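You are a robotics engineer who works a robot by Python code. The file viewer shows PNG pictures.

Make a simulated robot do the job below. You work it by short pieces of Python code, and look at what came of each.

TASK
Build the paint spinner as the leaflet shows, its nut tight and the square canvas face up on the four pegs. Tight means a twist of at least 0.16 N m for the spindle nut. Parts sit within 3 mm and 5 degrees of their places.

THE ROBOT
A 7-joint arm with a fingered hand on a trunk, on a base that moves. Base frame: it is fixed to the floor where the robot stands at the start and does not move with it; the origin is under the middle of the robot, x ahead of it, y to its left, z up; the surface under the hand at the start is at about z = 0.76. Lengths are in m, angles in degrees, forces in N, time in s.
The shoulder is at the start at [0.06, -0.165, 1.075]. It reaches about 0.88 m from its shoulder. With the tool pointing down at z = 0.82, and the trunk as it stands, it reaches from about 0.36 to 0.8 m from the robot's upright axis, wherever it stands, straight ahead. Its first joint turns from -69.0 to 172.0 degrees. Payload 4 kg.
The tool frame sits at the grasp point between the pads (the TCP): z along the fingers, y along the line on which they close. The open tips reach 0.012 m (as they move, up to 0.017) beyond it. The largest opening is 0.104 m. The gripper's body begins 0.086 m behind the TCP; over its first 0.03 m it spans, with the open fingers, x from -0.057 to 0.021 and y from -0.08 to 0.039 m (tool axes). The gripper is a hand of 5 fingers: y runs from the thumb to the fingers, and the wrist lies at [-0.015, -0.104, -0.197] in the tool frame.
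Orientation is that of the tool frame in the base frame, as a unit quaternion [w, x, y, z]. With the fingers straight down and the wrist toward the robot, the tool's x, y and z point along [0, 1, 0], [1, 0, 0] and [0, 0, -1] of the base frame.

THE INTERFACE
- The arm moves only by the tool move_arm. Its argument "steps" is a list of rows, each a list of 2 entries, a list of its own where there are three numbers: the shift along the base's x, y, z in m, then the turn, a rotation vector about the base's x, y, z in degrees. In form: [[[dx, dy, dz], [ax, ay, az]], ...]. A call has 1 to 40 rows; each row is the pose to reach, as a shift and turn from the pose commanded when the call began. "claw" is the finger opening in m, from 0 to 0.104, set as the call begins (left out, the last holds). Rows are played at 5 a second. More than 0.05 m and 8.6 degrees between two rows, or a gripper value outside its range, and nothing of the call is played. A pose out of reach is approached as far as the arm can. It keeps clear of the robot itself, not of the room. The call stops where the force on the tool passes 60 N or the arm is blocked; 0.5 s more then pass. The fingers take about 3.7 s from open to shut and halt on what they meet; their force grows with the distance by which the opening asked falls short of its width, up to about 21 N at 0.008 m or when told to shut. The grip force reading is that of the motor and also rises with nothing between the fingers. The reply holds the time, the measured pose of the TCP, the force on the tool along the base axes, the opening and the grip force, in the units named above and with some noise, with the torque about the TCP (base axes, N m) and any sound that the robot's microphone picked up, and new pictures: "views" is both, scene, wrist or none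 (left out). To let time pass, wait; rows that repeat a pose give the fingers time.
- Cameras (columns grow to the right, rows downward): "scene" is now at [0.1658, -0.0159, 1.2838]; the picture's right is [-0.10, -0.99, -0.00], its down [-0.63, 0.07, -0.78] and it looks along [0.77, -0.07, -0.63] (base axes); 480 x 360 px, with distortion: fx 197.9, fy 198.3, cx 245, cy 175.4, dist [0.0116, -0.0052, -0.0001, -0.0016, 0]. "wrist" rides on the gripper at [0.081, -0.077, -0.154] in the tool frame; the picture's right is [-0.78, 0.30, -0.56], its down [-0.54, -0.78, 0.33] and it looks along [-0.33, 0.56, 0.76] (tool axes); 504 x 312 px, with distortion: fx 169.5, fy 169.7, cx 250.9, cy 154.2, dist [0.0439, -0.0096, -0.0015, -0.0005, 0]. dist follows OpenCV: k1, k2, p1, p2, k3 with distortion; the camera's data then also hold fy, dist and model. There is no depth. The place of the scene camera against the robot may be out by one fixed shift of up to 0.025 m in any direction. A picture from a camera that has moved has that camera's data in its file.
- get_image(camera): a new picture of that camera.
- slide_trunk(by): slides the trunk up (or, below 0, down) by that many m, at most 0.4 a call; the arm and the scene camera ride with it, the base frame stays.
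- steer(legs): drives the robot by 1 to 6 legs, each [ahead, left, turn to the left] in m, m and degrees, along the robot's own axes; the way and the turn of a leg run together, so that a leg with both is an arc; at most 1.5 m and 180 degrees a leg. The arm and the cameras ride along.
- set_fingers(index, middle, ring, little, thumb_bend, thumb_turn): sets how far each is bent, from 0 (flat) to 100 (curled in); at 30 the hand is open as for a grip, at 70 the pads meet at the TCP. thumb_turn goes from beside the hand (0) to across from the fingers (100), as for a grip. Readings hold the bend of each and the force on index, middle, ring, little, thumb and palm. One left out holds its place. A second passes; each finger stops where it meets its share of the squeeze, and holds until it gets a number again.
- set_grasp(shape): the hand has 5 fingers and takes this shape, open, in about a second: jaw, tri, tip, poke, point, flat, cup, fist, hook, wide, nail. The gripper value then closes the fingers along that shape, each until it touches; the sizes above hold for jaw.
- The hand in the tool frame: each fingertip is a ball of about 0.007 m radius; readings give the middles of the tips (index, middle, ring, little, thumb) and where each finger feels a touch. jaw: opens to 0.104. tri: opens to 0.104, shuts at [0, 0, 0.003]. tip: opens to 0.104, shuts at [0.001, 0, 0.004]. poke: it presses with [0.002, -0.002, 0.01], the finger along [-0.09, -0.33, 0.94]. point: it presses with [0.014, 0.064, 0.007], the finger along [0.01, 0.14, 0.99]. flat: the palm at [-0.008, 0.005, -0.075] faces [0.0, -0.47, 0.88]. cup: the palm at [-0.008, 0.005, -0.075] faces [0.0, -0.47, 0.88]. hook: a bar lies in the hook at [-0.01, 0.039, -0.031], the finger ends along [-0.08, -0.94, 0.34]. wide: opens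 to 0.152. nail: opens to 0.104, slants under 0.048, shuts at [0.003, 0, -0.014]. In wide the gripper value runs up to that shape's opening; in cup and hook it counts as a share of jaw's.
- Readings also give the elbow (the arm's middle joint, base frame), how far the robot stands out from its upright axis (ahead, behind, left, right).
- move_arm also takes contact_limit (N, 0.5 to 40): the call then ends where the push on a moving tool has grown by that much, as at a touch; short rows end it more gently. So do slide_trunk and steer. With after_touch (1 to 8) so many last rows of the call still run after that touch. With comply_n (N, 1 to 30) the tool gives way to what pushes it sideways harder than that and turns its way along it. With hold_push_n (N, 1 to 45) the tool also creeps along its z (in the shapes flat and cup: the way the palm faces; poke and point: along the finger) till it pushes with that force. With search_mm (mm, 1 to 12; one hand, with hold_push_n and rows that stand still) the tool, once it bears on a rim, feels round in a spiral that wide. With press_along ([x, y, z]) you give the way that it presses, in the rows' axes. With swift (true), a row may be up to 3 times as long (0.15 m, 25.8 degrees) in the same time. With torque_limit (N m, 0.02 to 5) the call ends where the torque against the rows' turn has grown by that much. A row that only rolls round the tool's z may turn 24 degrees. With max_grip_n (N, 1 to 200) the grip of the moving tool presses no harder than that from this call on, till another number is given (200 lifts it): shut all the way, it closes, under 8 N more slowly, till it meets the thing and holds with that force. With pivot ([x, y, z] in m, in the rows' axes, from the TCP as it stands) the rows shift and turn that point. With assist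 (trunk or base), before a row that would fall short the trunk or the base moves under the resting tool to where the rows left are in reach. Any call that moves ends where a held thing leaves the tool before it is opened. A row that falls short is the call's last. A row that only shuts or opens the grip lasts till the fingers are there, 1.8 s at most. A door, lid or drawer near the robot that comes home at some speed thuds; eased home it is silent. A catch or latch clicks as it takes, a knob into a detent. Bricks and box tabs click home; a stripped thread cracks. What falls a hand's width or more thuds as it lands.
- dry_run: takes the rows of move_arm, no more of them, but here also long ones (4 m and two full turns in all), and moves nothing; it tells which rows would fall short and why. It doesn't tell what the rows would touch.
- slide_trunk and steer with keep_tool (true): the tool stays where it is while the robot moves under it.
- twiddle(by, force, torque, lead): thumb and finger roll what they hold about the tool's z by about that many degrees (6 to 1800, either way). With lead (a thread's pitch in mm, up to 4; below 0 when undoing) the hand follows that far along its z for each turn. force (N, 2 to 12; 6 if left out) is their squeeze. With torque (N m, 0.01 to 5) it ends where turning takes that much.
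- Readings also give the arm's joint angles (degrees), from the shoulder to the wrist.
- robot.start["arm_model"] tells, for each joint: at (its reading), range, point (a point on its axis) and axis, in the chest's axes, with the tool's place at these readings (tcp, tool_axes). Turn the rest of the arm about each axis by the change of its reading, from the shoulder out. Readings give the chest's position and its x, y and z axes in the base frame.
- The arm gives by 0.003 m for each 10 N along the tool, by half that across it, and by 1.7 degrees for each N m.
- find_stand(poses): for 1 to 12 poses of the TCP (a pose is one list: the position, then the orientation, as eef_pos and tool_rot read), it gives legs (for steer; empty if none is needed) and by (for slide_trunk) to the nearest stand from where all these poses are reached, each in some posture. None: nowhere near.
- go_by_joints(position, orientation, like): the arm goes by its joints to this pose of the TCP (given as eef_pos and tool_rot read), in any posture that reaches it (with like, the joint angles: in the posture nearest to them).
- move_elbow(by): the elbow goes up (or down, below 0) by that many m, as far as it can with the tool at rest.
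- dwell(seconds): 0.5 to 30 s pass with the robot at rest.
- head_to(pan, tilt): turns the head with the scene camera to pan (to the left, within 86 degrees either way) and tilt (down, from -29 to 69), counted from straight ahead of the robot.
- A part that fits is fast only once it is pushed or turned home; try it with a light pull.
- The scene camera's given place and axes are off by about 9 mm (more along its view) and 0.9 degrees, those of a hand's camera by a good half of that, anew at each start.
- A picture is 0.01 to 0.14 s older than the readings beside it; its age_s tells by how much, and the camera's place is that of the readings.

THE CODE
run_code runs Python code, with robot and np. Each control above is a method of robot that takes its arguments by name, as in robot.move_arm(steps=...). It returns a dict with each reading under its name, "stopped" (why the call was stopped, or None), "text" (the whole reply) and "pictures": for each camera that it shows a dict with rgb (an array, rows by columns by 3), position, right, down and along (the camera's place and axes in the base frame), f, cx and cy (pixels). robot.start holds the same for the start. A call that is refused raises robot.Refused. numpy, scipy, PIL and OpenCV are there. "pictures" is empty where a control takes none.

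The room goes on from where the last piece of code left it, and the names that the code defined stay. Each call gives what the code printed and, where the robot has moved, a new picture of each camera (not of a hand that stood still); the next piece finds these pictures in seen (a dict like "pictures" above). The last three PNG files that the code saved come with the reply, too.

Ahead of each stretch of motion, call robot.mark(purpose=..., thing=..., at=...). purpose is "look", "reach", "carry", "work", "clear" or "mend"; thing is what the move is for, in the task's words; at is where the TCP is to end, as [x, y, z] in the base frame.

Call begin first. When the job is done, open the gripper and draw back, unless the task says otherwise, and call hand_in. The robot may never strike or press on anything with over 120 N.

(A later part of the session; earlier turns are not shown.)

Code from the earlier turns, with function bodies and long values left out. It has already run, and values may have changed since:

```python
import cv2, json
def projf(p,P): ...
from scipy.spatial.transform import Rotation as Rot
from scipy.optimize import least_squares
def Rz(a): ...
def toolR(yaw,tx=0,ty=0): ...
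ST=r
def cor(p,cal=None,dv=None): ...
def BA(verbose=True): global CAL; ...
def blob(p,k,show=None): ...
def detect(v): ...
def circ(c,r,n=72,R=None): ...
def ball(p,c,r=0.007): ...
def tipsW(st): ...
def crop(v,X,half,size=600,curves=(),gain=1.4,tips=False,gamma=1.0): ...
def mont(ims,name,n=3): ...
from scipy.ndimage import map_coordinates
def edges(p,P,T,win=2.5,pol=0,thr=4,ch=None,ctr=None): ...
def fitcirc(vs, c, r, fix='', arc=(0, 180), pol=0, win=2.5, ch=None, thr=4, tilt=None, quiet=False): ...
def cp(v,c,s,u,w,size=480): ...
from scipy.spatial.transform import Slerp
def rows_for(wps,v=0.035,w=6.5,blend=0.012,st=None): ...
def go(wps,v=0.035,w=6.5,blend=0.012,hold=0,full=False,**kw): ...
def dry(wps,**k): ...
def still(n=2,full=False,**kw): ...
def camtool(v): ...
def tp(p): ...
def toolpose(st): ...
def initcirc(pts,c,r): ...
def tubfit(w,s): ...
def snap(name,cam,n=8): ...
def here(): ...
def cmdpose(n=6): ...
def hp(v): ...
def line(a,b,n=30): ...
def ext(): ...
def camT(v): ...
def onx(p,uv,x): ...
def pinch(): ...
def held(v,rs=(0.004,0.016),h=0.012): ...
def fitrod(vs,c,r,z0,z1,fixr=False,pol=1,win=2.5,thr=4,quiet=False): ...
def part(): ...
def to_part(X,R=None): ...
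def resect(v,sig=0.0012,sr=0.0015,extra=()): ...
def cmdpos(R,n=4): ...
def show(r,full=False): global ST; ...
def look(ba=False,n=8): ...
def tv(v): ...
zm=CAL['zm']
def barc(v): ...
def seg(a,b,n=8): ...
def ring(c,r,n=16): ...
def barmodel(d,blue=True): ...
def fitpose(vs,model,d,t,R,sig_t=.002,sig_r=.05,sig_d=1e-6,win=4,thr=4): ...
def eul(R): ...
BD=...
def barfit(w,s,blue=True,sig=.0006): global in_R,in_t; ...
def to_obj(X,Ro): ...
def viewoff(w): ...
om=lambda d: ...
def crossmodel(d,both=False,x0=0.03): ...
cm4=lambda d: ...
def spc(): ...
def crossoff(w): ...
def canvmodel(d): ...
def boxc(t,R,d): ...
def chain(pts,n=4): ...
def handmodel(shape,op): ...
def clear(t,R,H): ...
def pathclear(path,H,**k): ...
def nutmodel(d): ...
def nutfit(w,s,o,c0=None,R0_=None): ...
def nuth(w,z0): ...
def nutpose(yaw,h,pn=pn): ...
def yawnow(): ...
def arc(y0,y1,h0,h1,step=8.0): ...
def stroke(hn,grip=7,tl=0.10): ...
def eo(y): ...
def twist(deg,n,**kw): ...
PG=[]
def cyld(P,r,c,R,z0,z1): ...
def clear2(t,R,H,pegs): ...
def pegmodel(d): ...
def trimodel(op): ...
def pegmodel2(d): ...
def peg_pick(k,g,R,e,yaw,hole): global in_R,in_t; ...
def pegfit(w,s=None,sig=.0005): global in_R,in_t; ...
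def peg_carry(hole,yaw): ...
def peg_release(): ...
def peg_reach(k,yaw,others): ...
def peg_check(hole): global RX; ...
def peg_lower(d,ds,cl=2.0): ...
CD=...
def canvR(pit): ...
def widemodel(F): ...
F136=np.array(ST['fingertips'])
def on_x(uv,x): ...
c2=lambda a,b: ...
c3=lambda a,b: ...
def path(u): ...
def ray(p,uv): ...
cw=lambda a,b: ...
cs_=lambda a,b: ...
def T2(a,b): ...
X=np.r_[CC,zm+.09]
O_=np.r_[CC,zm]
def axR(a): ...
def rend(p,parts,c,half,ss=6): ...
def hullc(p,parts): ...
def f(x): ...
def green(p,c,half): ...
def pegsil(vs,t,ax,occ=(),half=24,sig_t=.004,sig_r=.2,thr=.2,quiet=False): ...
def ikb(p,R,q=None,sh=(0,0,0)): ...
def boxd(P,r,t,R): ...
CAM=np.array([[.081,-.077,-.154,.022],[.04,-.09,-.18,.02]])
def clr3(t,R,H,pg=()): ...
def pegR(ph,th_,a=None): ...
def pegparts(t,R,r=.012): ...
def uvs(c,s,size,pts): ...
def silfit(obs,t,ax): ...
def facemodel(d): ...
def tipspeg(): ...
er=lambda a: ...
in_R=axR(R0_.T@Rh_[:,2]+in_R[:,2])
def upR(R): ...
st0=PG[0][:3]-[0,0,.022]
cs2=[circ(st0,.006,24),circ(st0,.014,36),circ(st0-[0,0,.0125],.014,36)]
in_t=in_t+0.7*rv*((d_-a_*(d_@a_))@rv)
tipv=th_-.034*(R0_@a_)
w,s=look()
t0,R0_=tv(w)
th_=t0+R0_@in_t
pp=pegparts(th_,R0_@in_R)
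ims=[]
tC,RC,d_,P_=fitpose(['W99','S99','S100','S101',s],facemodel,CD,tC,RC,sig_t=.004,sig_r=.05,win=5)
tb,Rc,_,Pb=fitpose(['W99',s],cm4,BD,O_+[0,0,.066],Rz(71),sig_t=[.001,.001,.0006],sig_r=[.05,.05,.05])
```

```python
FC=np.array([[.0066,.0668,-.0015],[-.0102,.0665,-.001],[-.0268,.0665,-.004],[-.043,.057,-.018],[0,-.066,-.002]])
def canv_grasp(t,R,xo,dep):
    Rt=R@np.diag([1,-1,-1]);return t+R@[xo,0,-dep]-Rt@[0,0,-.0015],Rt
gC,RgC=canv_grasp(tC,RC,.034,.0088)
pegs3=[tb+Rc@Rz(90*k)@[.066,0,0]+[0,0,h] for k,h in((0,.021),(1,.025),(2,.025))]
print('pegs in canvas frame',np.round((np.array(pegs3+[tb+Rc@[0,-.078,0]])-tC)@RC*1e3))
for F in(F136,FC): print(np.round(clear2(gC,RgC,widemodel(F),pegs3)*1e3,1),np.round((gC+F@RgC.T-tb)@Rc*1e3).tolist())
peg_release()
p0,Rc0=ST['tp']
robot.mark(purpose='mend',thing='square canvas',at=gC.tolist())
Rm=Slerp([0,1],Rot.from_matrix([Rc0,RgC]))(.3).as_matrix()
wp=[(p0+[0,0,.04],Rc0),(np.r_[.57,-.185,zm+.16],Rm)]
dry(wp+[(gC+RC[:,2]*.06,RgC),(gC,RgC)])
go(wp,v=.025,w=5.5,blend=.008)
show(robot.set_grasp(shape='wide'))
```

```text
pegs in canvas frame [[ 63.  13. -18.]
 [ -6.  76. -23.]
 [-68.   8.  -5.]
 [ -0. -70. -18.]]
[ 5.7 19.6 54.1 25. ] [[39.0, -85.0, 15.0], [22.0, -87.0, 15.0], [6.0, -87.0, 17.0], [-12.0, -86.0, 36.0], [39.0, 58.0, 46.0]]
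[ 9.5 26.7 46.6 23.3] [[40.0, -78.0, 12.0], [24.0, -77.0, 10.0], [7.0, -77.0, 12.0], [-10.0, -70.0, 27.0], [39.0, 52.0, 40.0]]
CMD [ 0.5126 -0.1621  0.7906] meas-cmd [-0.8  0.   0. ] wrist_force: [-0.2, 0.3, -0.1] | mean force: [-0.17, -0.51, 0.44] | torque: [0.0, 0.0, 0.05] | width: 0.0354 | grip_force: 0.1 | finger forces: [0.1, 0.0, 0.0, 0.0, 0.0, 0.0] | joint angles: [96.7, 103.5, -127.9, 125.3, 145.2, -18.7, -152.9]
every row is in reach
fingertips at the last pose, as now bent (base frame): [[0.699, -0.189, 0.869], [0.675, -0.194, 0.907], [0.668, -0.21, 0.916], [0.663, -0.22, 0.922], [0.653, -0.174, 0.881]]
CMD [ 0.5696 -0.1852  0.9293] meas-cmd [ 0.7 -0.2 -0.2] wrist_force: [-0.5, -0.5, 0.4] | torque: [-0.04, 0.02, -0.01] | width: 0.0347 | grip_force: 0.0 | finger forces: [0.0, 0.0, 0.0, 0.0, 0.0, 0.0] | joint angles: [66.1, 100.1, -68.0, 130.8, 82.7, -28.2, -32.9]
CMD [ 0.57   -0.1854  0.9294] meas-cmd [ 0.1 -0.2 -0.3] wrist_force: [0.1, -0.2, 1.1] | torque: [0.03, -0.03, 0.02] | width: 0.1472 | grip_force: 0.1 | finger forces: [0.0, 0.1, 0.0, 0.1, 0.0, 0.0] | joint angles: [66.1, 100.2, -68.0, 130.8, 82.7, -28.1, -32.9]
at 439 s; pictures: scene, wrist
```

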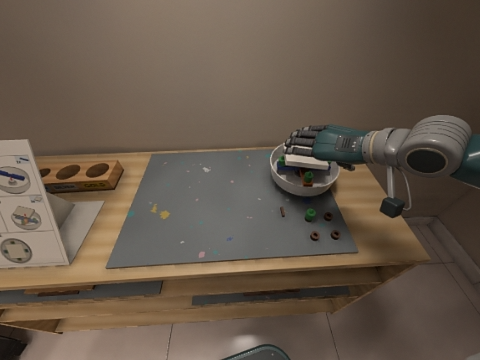

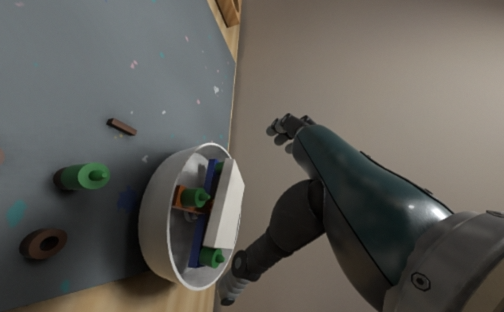

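```python
w,s=look();wside=w
pp=sum([pegparts(p,Rc)[:2] for p in pegs3],[])
ims=[crop(w,X,55,800,[],1.4),crop(w,X,55,800,hullc(cor(w),pp)+boxc(tC,RC,CD)+[Pb],1.4)]
Hw=np.vstack([widemodel(ST['fingertips']),CAM])
wp=[(gC+RC[:,2]*.055,RgC),(gC+RC[:,2]*.028,RgC)]
p0,Rc0=ST['tp'];c=np.array([clr3(p0+np.array(a),Rot.from_rotvec(b,degrees=True).as_matrix()@Rc0,Hw) for a,b in rows_for(wp)]).min(0);print(c)
assert c.min()>.012
go(wp,v=.025,claw=.136,full=True)
w,s=look();t0,R0_=tv(w)
ims+=[crop(w,(232,176),136,800,boxc(tC,RC,CD),1.2,tips=True),crop(s,X,40,800,boxc(tC,RC,CD),1.3,tips=True)]
mont(ims,'a.png',2)
```

```text
views 103 [14, 21] true-cmd [-0.1 -0.1  0.2]
[0.0297 0.0259 0.0795]
CMD [ 0.6784 -0.1841  0.8879] meas-cmd [-1.8  0.   0.6] wrist_force: [-1.5, 0.2, 0.1] | torque: [0.0, 0.0, 0.04] | width: 0.1374 | grip_force: 0.0 | shape: wide | bend: [21.0, 21.0, 19.0, 9.0, 0.0, 100.0] | finger forces: [0.0, 0.0, 0.0, 0.0, 0.0, 0.0] | fingertips: [[0.0056, 0.0736, -0.008], [-0.0112, 0.0746, -0.0068], [-0.0283, 0.0762, -0.0101], [-0.0443, 0.0712, -0.0302], [0.0, -0.0754, -0.0087]] | joint angles: [73.5, 61.1, -63.1, 97.8, 65.2, -85.7, 54.4] | joints allow a turn about the tool's z of: [120.0, -130.0] | stands out: [0.662, 0.24, 0.24, 0.532]
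views 104 [8, 22] true-cmd [-1.  -0.4 -0.3]
at 443 s; pictures: scene, wrist, a.png
```

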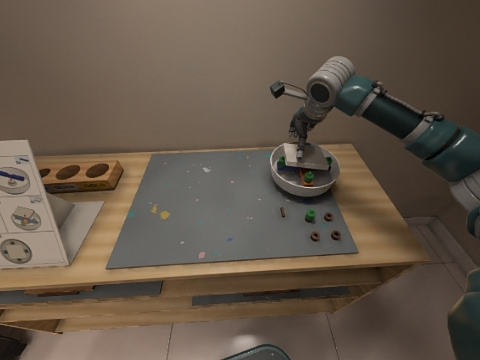

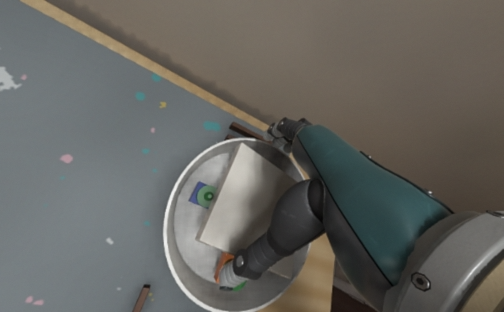

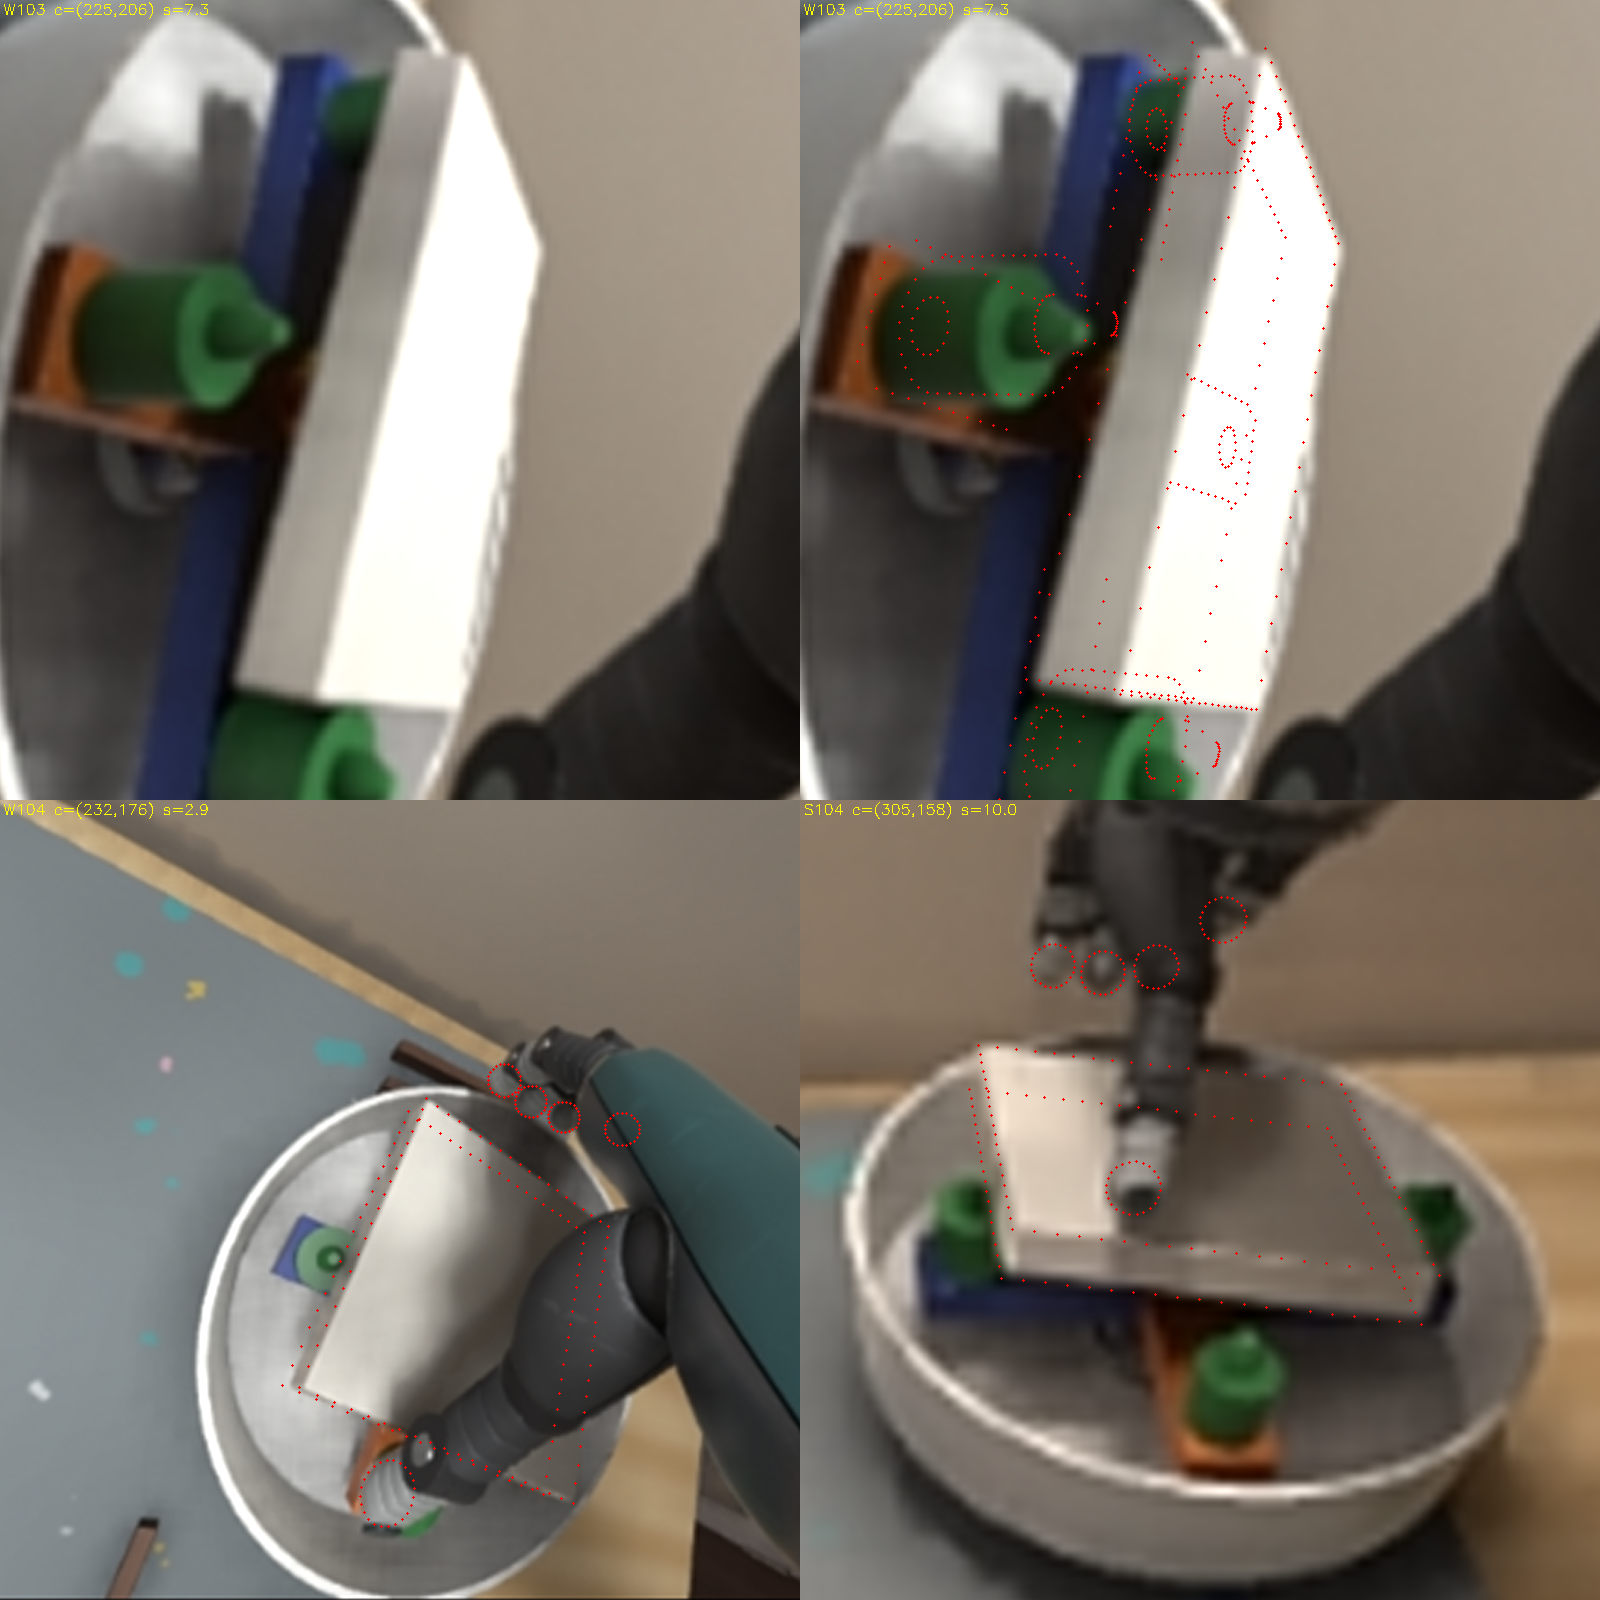

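```python
tC,RC,d_,P_=fitpose([wside,w,s,'S103'],facemodel,CD,tC,RC,sig_t=.004,sig_r=.05,win=3);print(tC-O_,eul(RC))
gC,RgC=canv_grasp(tC,RC,.033,.0085);e=tv(w)[0]-ST['tp'][0]
go([(gC-.7*e+RC[:,1]*.0007,RgC)],v=.006,contact_limit=2.5)
w,s=look();t0,R0_=tv(w)
tipc=lambda:np.round(((t0+np.array(ST['fingertips'])@R0_.T-tC)@RC)*1e3,1).tolist()
tC,RC,d_,P_=fitpose([w,s],facemodel,CD,tC,RC,sig_t=.001,sig_r=.01,win=2);print(tC-O_,eul(RC));print(tipc())
mont([crop(w,(252,196),100,800,boxc(tC,RC,CD),1.2,tips=True),crop(s,X,40,800,boxc(tC,RC,CD),1.3,tips=True)],'a.png',2)
```

```text
fit n 212 med 0.13
[ 0.0127 -0.0024  0.0993] [69.09 -4.38 12.2 ]
CMD [ 0.6727 -0.1817  0.862 ] meas-cmd [ 0.7 -0.3 -0.8] wrist_force: [0.0, 0.2, 0.1] | torque: [0.02, 0.0, 0.01] | width: 0.1374 | grip_force: 0.0 | finger forces: [0.1, 0.0, 0.1, 0.0, 0.1, 0.0] | joint angles: [70.0, 62.3, -63.4, 99.2, 64.4, -82.0, 55.7]
views 105 [8, 22] true-cmd [-0.1 -0.3 -1. ]
fit n 106 med 0.15
[ 0.0128 -0.0024  0.0996] [69.   -4.48 12.67]
[[38.9, -73.7, -2.5], [22.1, -74.7, -3.8], [5.0, -76.3, -0.6], [-11.1, -71.3, 19.4], [32.9, 75.3, -2.4]]
at 445 s; pictures: scene, wrist, a.png
```

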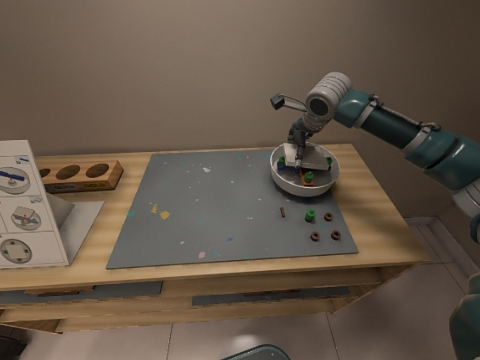

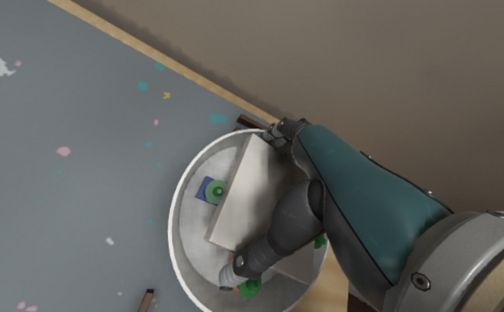

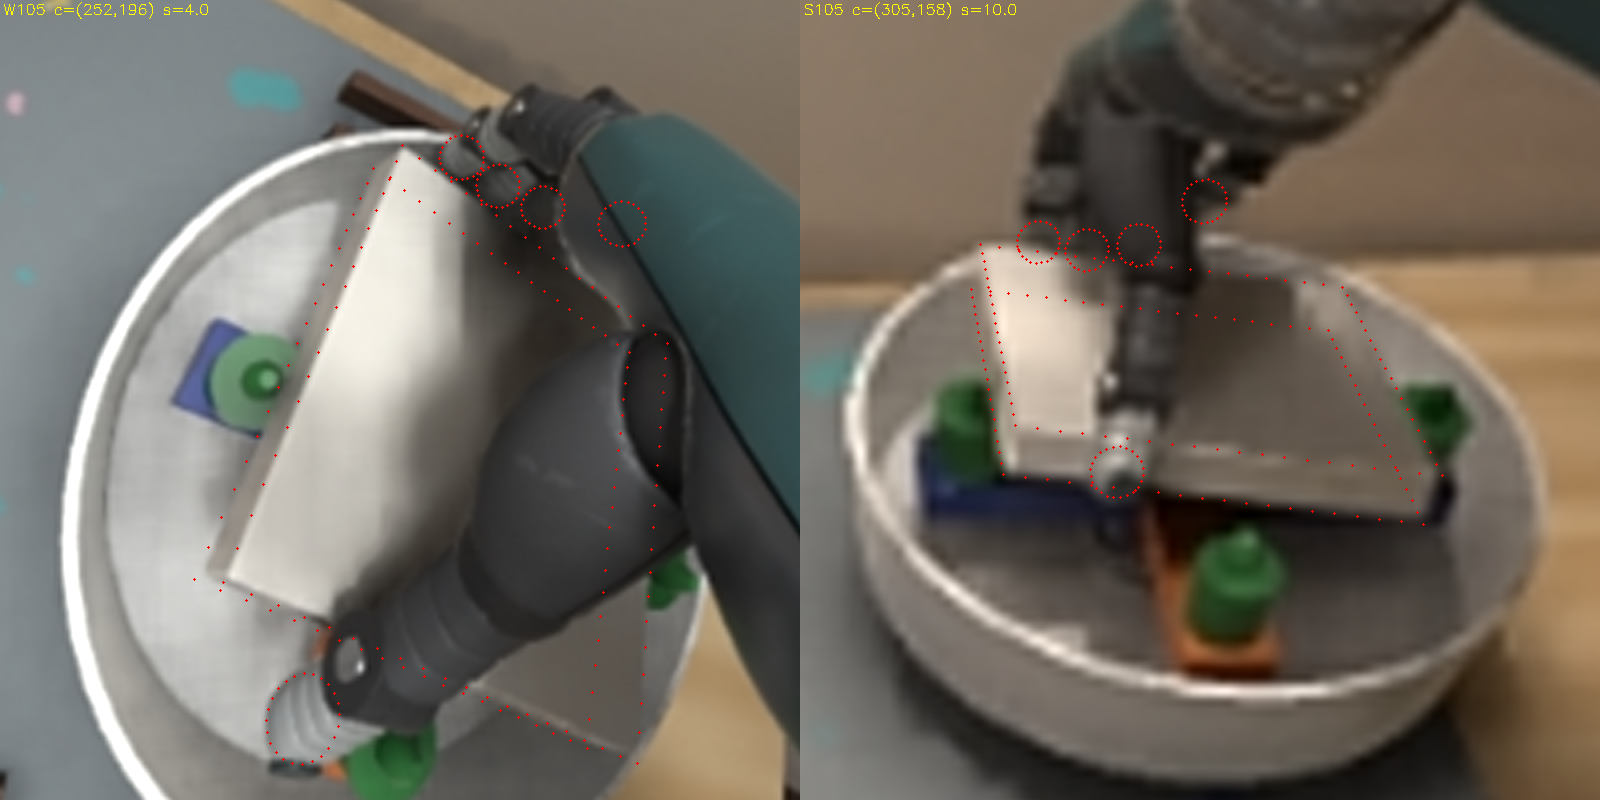

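```python
r=still(2,full=True,claw=.106,max_grip_n=8)
w,s=look();t0,R0_=tv(w)
tC,RC,d_,P_=fitpose([w,s],facemodel,CD,tC,RC,sig_t=.002,sig_r=.03,win=4);print(tC-O_,eul(RC));print(tipc())
mont([crop(w,(252,196),100,800,boxc(tC,RC,CD),1.2,tips=True),crop(s,X,40,800,boxc(tC,RC,CD),1.3,tips=True)],'a.png',2)
```

```text
CMD [ 0.673  -0.1818  0.862 ] meas-cmd [ 0.2 -0.3 -0.5] wrist_force: [-0.9, 0.3, -0.3] | mean force: [0.35, -0.22, 0.3] | torque: [0.01, 0.02, -0.02] | width: 0.1165 | grip_force: 8.0 | shape: wide | bend: [27.0, 27.0, 27.0, 34.0, 8.0, 97.0] | finger forces: [5.8, 2.6, 2.8, 0.0, 11.8, 0.0] | fingertips: [[0.0065, 0.0655, -0.001], [-0.0113, 0.0635, 0.0013], [-0.0281, 0.0637, -0.0016], [-0.0436, 0.0519, -0.0173], [0.0003, -0.0669, -0.0025]] | touch: [[0.0069, 0.0587, -0.0069], [-0.0116, 0.059, 0.0009], [-0.0282, 0.0593, -0.0054], -, [0.0003, -0.0594, -0.0124]] | joint angles: [70.0, 62.3, -63.4, 99.2, 64.4, -82.1, 55.7] | joints allow a turn about the tool's z of: [130.0, -130.0] | stands out: [0.649, 0.24, 0.24, 0.536]
views 106 [8, 22] true-cmd [-0.5 -0.5 -0.9]
fit n 111 med 0.17
[ 0.0118 -0.001   0.0999] [68.57 -3.35 15.06]
[[39.4, -66.9, -5.9], [21.6, -65.3, -8.7], [4.8, -65.6, -6.1], [-11.2, -53.3, 8.7], [31.4, 65.3, -10.5]]
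at 446 s; pictures: scene, wrist, a.png
```

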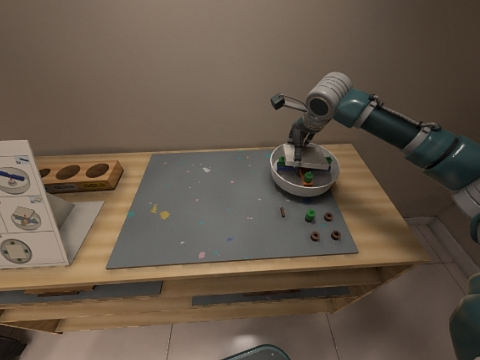

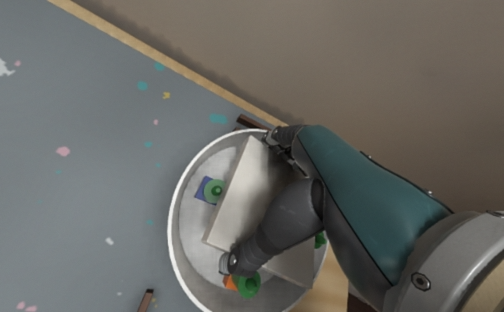

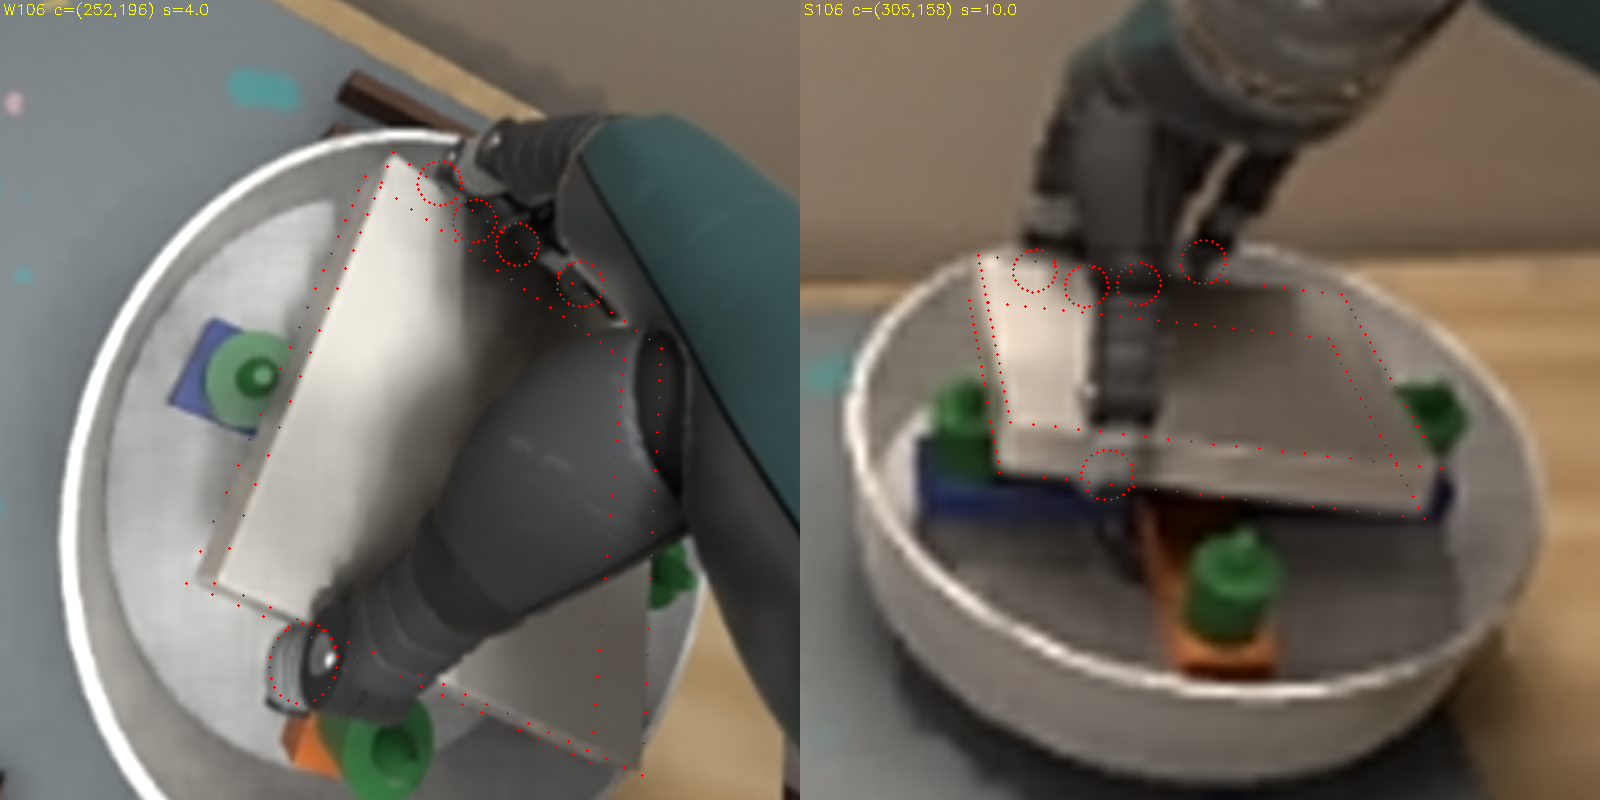

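```python
in_t=R0_.T@(tC-t0);in_R=R0_.T@RC
MP=np.array([.625,.005]);RM=Rz(71)
wp=[to_obj(tC+[0,0,.014],RC),to_obj(np.r_[tC[:2],zm+.131],RM)]
wp2=[to_obj(np.r_[MP+[.006,-.03],zm+.128],RM),to_obj(np.r_[MP,zm+.085],RM),to_obj(np.r_[MP,zm+.03],RM)]
dry(wp+wp2)
robot.mark(purpose='mend',thing='square canvas',at=to_obj(np.r_[MP,zm+.016],RM)[0].tolist())
r=go(wp,v=.005,w=2.5,blend=.003,full=True)
w,s=look();t0,R0_=tv(w)
tC,RC,d_,P_=fitpose([w,s],facemodel,CD,t0+R0_@in_t,R0_@in_R,sig_t=.002,sig_r=.03,win=3);print(tC-O_,eul(RC));print(tipc())
mont([crop(w,(252,196),100,800,boxc(tC,RC,CD),1.2,tips=True),crop(s,X,40,800,boxc(tC,RC,CD),1.3,tips=True)],'a.png',2)
```

```text
every row is in reach
fingertips at the last pose, as now bent (base frame): [[0.701, 0.02, 0.794], [0.694, 0.004, 0.791], [0.688, -0.012, 0.794], [0.672, -0.023, 0.808], [0.573, 0.057, 0.788]]
CMD [ 0.6728 -0.1837  0.8906] meas-cmd [-0.4 -0.1  0.4] wrist_force: [-1.4, 0.1, -0.9] | torque: [0.02, -0.01, 0.0] | width: 0.1161 | grip_force: 7.8 | shape: wide | bend: [26.0, 27.0, 27.0, 33.0, 6.0, 97.0] | finger forces: [5.4, 2.8, 3.6, 0.0, 12.1, 0.0] | fingertips: [[0.0065, 0.0655, -0.001], [-0.0095, 0.0656, 0.0011], [-0.0274, 0.0642, -0.0021], [-0.0427, 0.0539, -0.0181], [-0.0004, -0.0658, -0.0022]] | touch: [[0.0069, 0.0602, -0.006], [-0.0096, 0.0586, 0.0009], [-0.0267, 0.0594, -0.005], -, [0.0002, -0.0604, -0.0099]] | joint angles: [69.6, 66.1, -63.3, 110.6, 51.3, -79.2, 60.4] | joints allow a turn about the tool's z of: [130.0, -200.0] | stands out: [0.645, 0.24, 0.24, 0.547]
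views 107 [6, 20] true-cmd [ 0.6 -0.  -0.3]
fit n 110 med 0.13
[ 0.011  -0.0011  0.1318] [71.68 -1.41  0.13]
[[38.6, -68.0, -7.6], [22.6, -68.3, -9.6], [4.7, -66.9, -6.3], [-10.5, -56.0, 9.3], [30.7, 63.2, -12.5]]
at 451 s; pictures: scene, wrist, a.png
```

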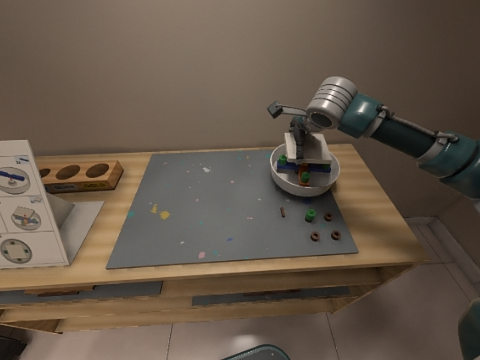

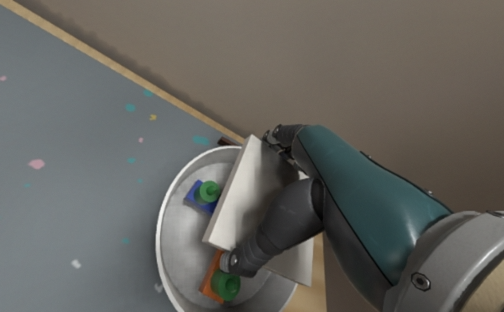

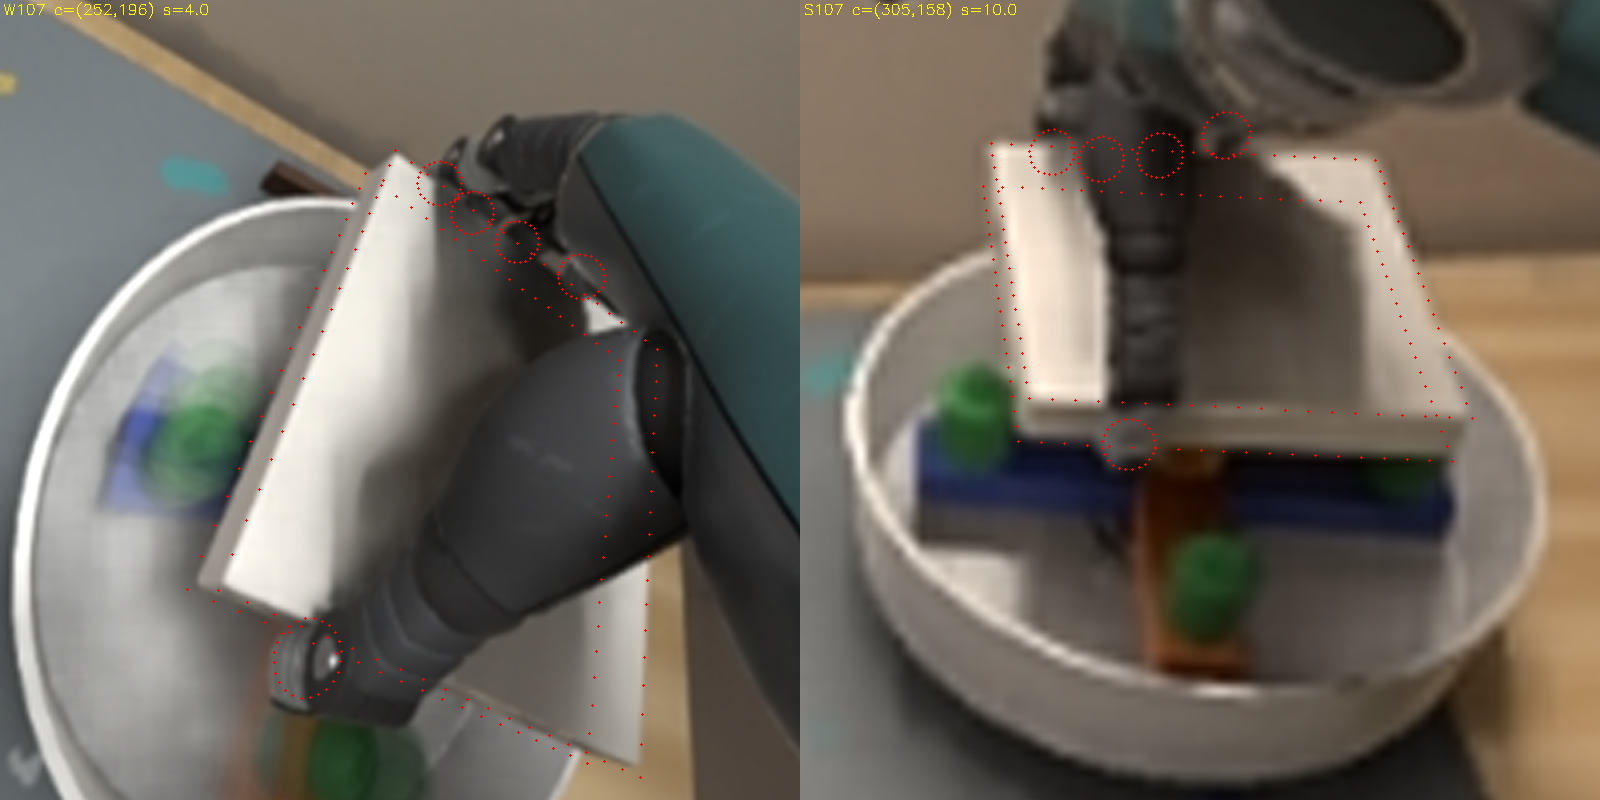

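```python
r=go(wp2,v=.015,w=2.5,blend=.008,full=True)
w,s=look();t0,R0_=tv(w)
def boxfit(vs,t,R,sig_t=.003,sig_r=.04,win=2.5,tipsF=None,tool=None,d=None,quiet=False):
    d=np.array(CD if d is None else d);ps=[cor(v) for v in vs];x=np.zeros(6);sg=np.r_[np.ones(3)*sig_t,np.ones(3)*sig_r]
    C=np.array([[1,-1],[1,1],[-1,1],[-1,-1]])*d[:2];N=np.array([[1,0],[0,1],[-1,0],[0,-1]]);M=[]
    for p in ps:
        c=(p['position']-t)@R;S=[];vis=N@c[:2]>d[0]
        for i in range(4):
            a,b=C[i],C[(i+1)%4]
            if vis[i]:
                sep=np.linalg.norm(np.diff(projf(p,np.array([np.r_[(a+b)/2,0],np.r_[(a+b)/2,-d[2]]])@R.T+t),axis=0)@np.array([[0,1],[-1,0]])@(lambda v:v/np.linalg.norm(v))(np.diff(projf(p,np.array([np.r_[a,0],np.r_[b,0]])@R.T+t),axis=0)[0]))
                S.append(seg(np.r_[a,-d[2]],np.r_[b,-d[2]],20))
                if sep>4: S.append(seg(np.r_[a,0],np.r_[b,0],20))
            else: S.append(seg(np.r_[a,0],np.r_[b,0],20))
        M.append((np.vstack([s[0] for s in S]),np.vstack([s[1] for s in S])))
    pose=lambda x:(t+x[:3],Rot.from_rotvec(x[3:6]).as_matrix()@R)
    for it in range(5):
        tt,RR=pose(x);E=[]
        for p,(P,T) in zip(ps,M):
            e,n,ok=edges(p,P@RR.T+tt,T@RR.T,(win if p['cam']=='wrist' else 1.5) if it<2 else 1.25,0,4)
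            a=projf(p,P@RR.T+tt);ci=projf(p,tt)[0]-a;a=a+2.5*ci/np.linalg.norm(ci,axis=1,keepdims=True)
            ok&=map_coordinates(p['rgb'].min(2),[a[:,1],a[:,0]],order=1)>60;E.append((e,n,ok))
        def f(y):
            tt,RR=pose(y);e=np.concatenate([((projf(p,P@RR.T+tt)-e)*n).sum(1)[ok] for p,(P,T),(e,n,ok) in zip(ps,M,E)])/.4
            ex=[] if tool is None else [((tool[0]+tool[1]@[0,-.0002,-.005]-tt)@RR[:,1])/.0003]
            return np.r_[e/(1+e**2)**.35,y/sg,ex]
        r=least_squares(f,x,x_scale=sg);x=r.x
    tt,RR=pose(x)
    if not quiet: print('box n',len(r.fun),'med',round(.4*np.median(np.abs(r.fun)),2),np.round((tt-O_)*1e3,1),eul(RR))
    return tt,RR
tC,RC=boxfit([w,s],t0+R0_@in_t,R0_@in_R,tool=(t0,R0_));print(tipc())
mont([crop(w,(252,196),100,800,boxc(tC,RC,CD),1.2,tips=True),crop(s,tC,30,800,boxc(tC,RC,CD),1.3,tips=True),crop(s,X,40,800,[],1.3)],'a.png',3)
```

```text
CMD [0.6372 0.035  0.7889] meas-cmd [-1.1 -1.3 -0.1] wrist_force: [-0.6, -0.1, -0.6] | torque: [-0.01, 0.02, 0.03] | width: 0.1166 | grip_force: 8.0 | shape: wide | bend: [25.0, 27.0, 27.0, 32.0, 8.0, 97.0] | finger forces: [5.1, 2.5, 5.1, 0.0, 12.7, 0.1] | fingertips: [[0.0059, 0.0679, -0.001], [-0.012, 0.0644, 0.0008], [-0.0276, 0.0641, -0.0023], [-0.0429, 0.0554, -0.0185], [-0.0001, -0.0662, -0.0016]] | touch: [[0.0067, 0.0594, -0.007], [-0.0112, 0.0595, 0.0014], [-0.028, 0.0594, -0.0055], -, [0.0, -0.0596, -0.0103]] | joint angles: [65.1, 37.9, -77.9, 116.0, 30.7, -95.3, 90.0] | joints allow a turn about the tool's z of: [80.0, -250.0] | stands out: [0.609, 0.24, 0.24, 0.43]
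views 108 [8, 11] true-cmd [-0.2 -0.6 -0.6]
box n 83 med 0.21 [-24.1 214.5  27.8] [70.92  0.41  0.02]
[[40.5, -68.0, -4.1], [22.6, -64.7, -6.5], [6.9, -64.5, -3.9], [-8.9, -55.1, 11.5], [33.2, 65.9, -10.3]]
at 456 s; pictures: scene, wrist
```

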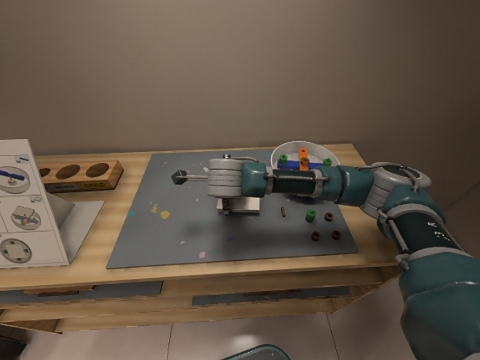

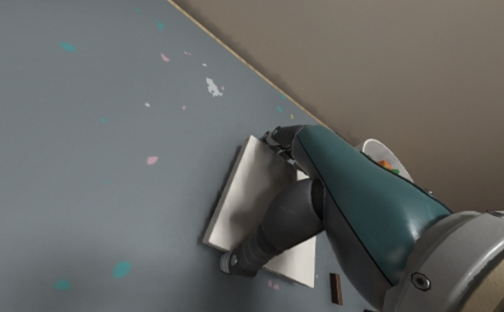

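```python
show(robot.move_arm(steps=[[[0,0,-z],[0,0,0]] for z in (.003,.006,.008,.0095,.0105,.0115,.012)],contact_limit=2.5),True)
w,s=look();t0,R0_=tv(w);print('tips above mat',(t0+np.array(ST['fingertips'])@R0_.T)[:,2]-zm)
tC,RC=boxfit([w,s],np.r_[tC[:2],zm+.0165],RC,tool=(t0,R0_));print(tipc())
mont([crop(w,(252,196),100,800,boxc(tC,RC,CD),1.2,tips=True),crop(s,tC,30,800,boxc(tC,RC,CD),1.3,tips=True)],'a.png',2)
```

```text
CMD [0.6372 0.035  0.7769] meas-cmd [0.5 0.4 0.4] wrist_force: [0.0, -0.2, 0.1] | torque: [0.01, 0.01, -0.01] | width: 0.1166 | grip_force: 7.8 | shape: wide | bend: [25.0, 27.0, 27.0, 32.0, 8.0, 97.0] | finger forces: [5.1, 2.5, 5.0, 0.0, 12.9, 0.0] | fingertips: [[0.0059, 0.0679, -0.001], [-0.012, 0.0644, 0.0008], [-0.0276, 0.0641, -0.0023], [-0.0429, 0.0554, -0.0185], [-0.0001, -0.0662, -0.0016]] | touch: [[0.0059, 0.0607, -0.0072], [-0.0111, 0.0595, 0.0018], [-0.0281, 0.0597, -0.0051], -, [-0.0002, -0.0594, -0.0094]] | joint angles: [64.0, 37.8, -78.5, 115.2, 29.4, -94.3, 90.3] | joints allow a turn about the tool's z of: [90.0, -250.0] | stands out: [0.609, 0.24, 0.24, 0.429]
views 109 [8, 11] true-cmd [ 0.1 -0.1  0.4]
tips above mat [0.0123 0.01   0.0128 0.0283 0.0063]
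box n 86 med 0.23 [-22.7 216.5  18.8] [72.36 -0.34 -0.87]
[[36.9, -68.2, -7.8], [19.1, -64.5, -9.9], [3.5, -63.8, -7.0], [-11.9, -54.4, 8.7], [32.9, 66.0, -11.7]]
at 458 s; pictures: scene, wrist, a.png
```

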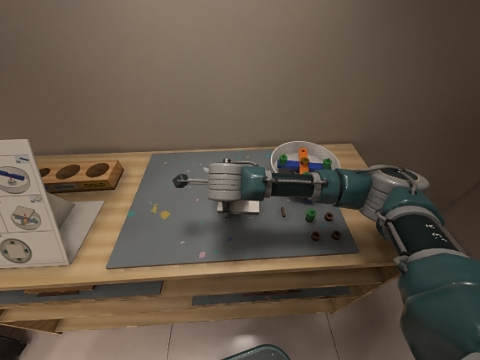

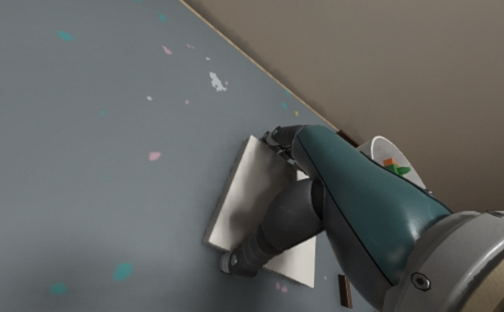

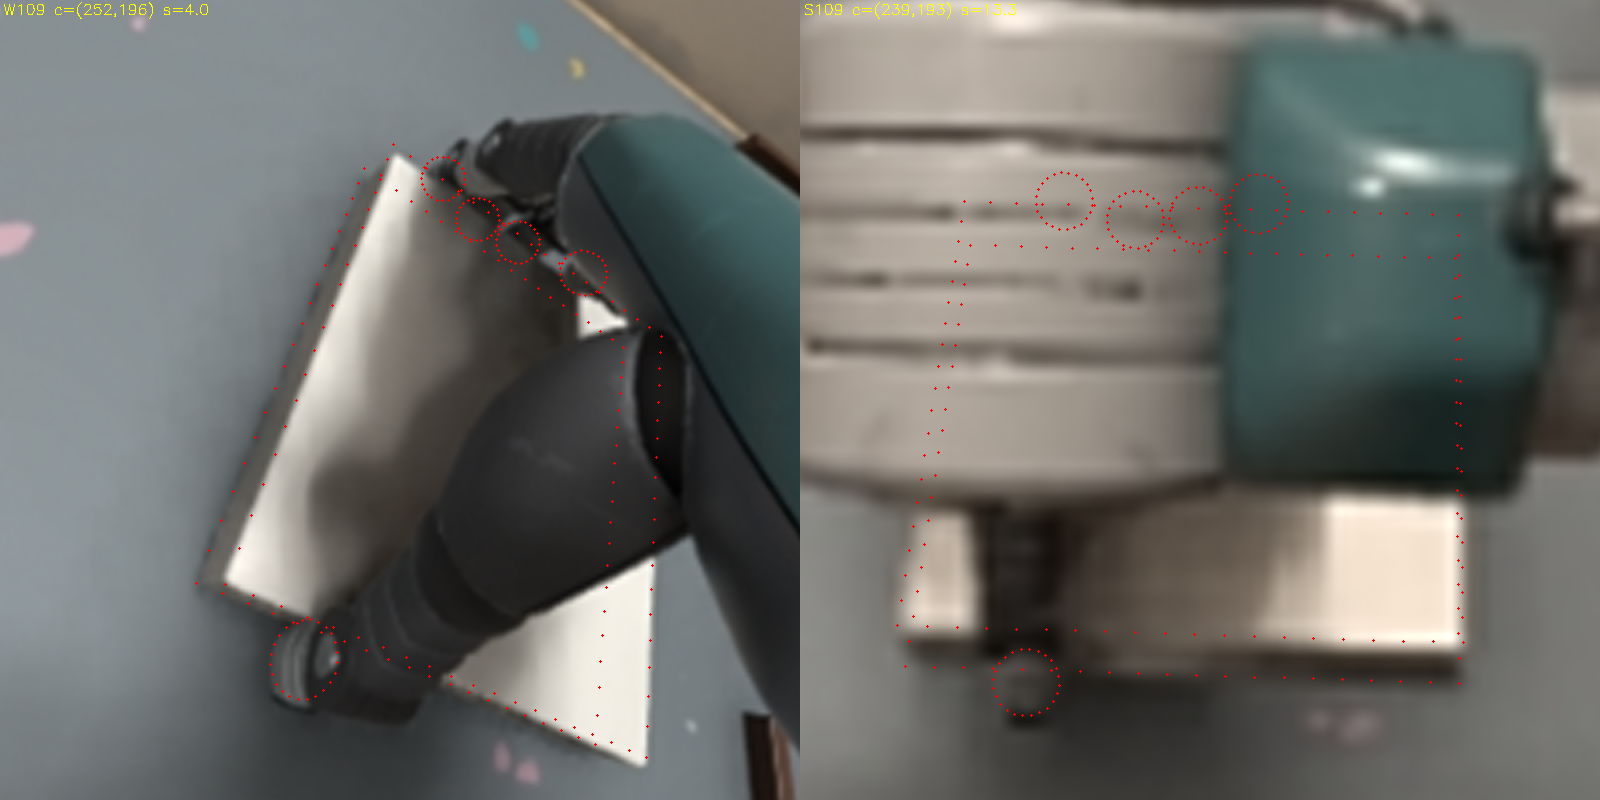

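```python
show(robot.move_arm(steps=[[[0,0,-.0008],[0,0,0]]]*2,claw=.136))
p0,Rc0=ST['tp']
robot.mark(purpose='mend',thing='peg',at=(PG[0][:3]+[0,0,-.022]).tolist())
go([(p0+[0,0,.035],Rc0),(np.r_[.57,-.06,zm+.115],toolR(0))],v=.025,blend=.01)
show(robot.set_grasp(shape='nail'))
w,s=look();t0,R0_=tv(w)
mont([crop(w,(252,156),200,800,[],1.2),crop(s,X,40,800,[],1.3)],'a.png',2)
```

```text
CMD [0.6373 0.0349 0.7759] meas-cmd [-0.4  0.4 -0.3] wrist_force: [-0.2, 0.2, 0.5] | torque: [-0.02, -0.05, 0.0] | width: 0.136 | grip_force: 0.0 | finger forces: [0.0, 0.1, 0.0, 0.0, 0.0, 0.0] | joint angles: [63.9, 37.8, -78.5, 115.1, 29.3, -94.2, 90.3]
CMD [ 0.5699 -0.0598  0.8847] meas-cmd [-0.3  0.7  0.5] wrist_force: [0.4, -1.3, 0.4] | torque: [-0.01, 0.0, 0.01] | width: 0.1357 | grip_force: 0.0 | finger forces: [0.0, 0.1, 0.1, 0.0, 0.0, 0.1] | joint angles: [71.2, 64.2, -66.5, 132.8, 54.8, -84.5, 65.3]
CMD [ 0.5698 -0.0599  0.8856] meas-cmd [-0.1  0.6 -0.6] wrist_force: [-0.8, -0.5, 0.4] | torque: [0.01, 0.0, 0.0] | width: 0.0978 | grip_force: 0.1 | finger forces: [0.0, 0.0, 0.0, 0.0, 0.0, 0.0] | joint angles: [71.1, 64.3, -66.6, 132.8, 54.8, -84.6, 65.4]
views 110 [13, 15] true-cmd [ 0.3  0.3 -1.1]
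at 462 s; pictures: scene, wrist, a.png
```

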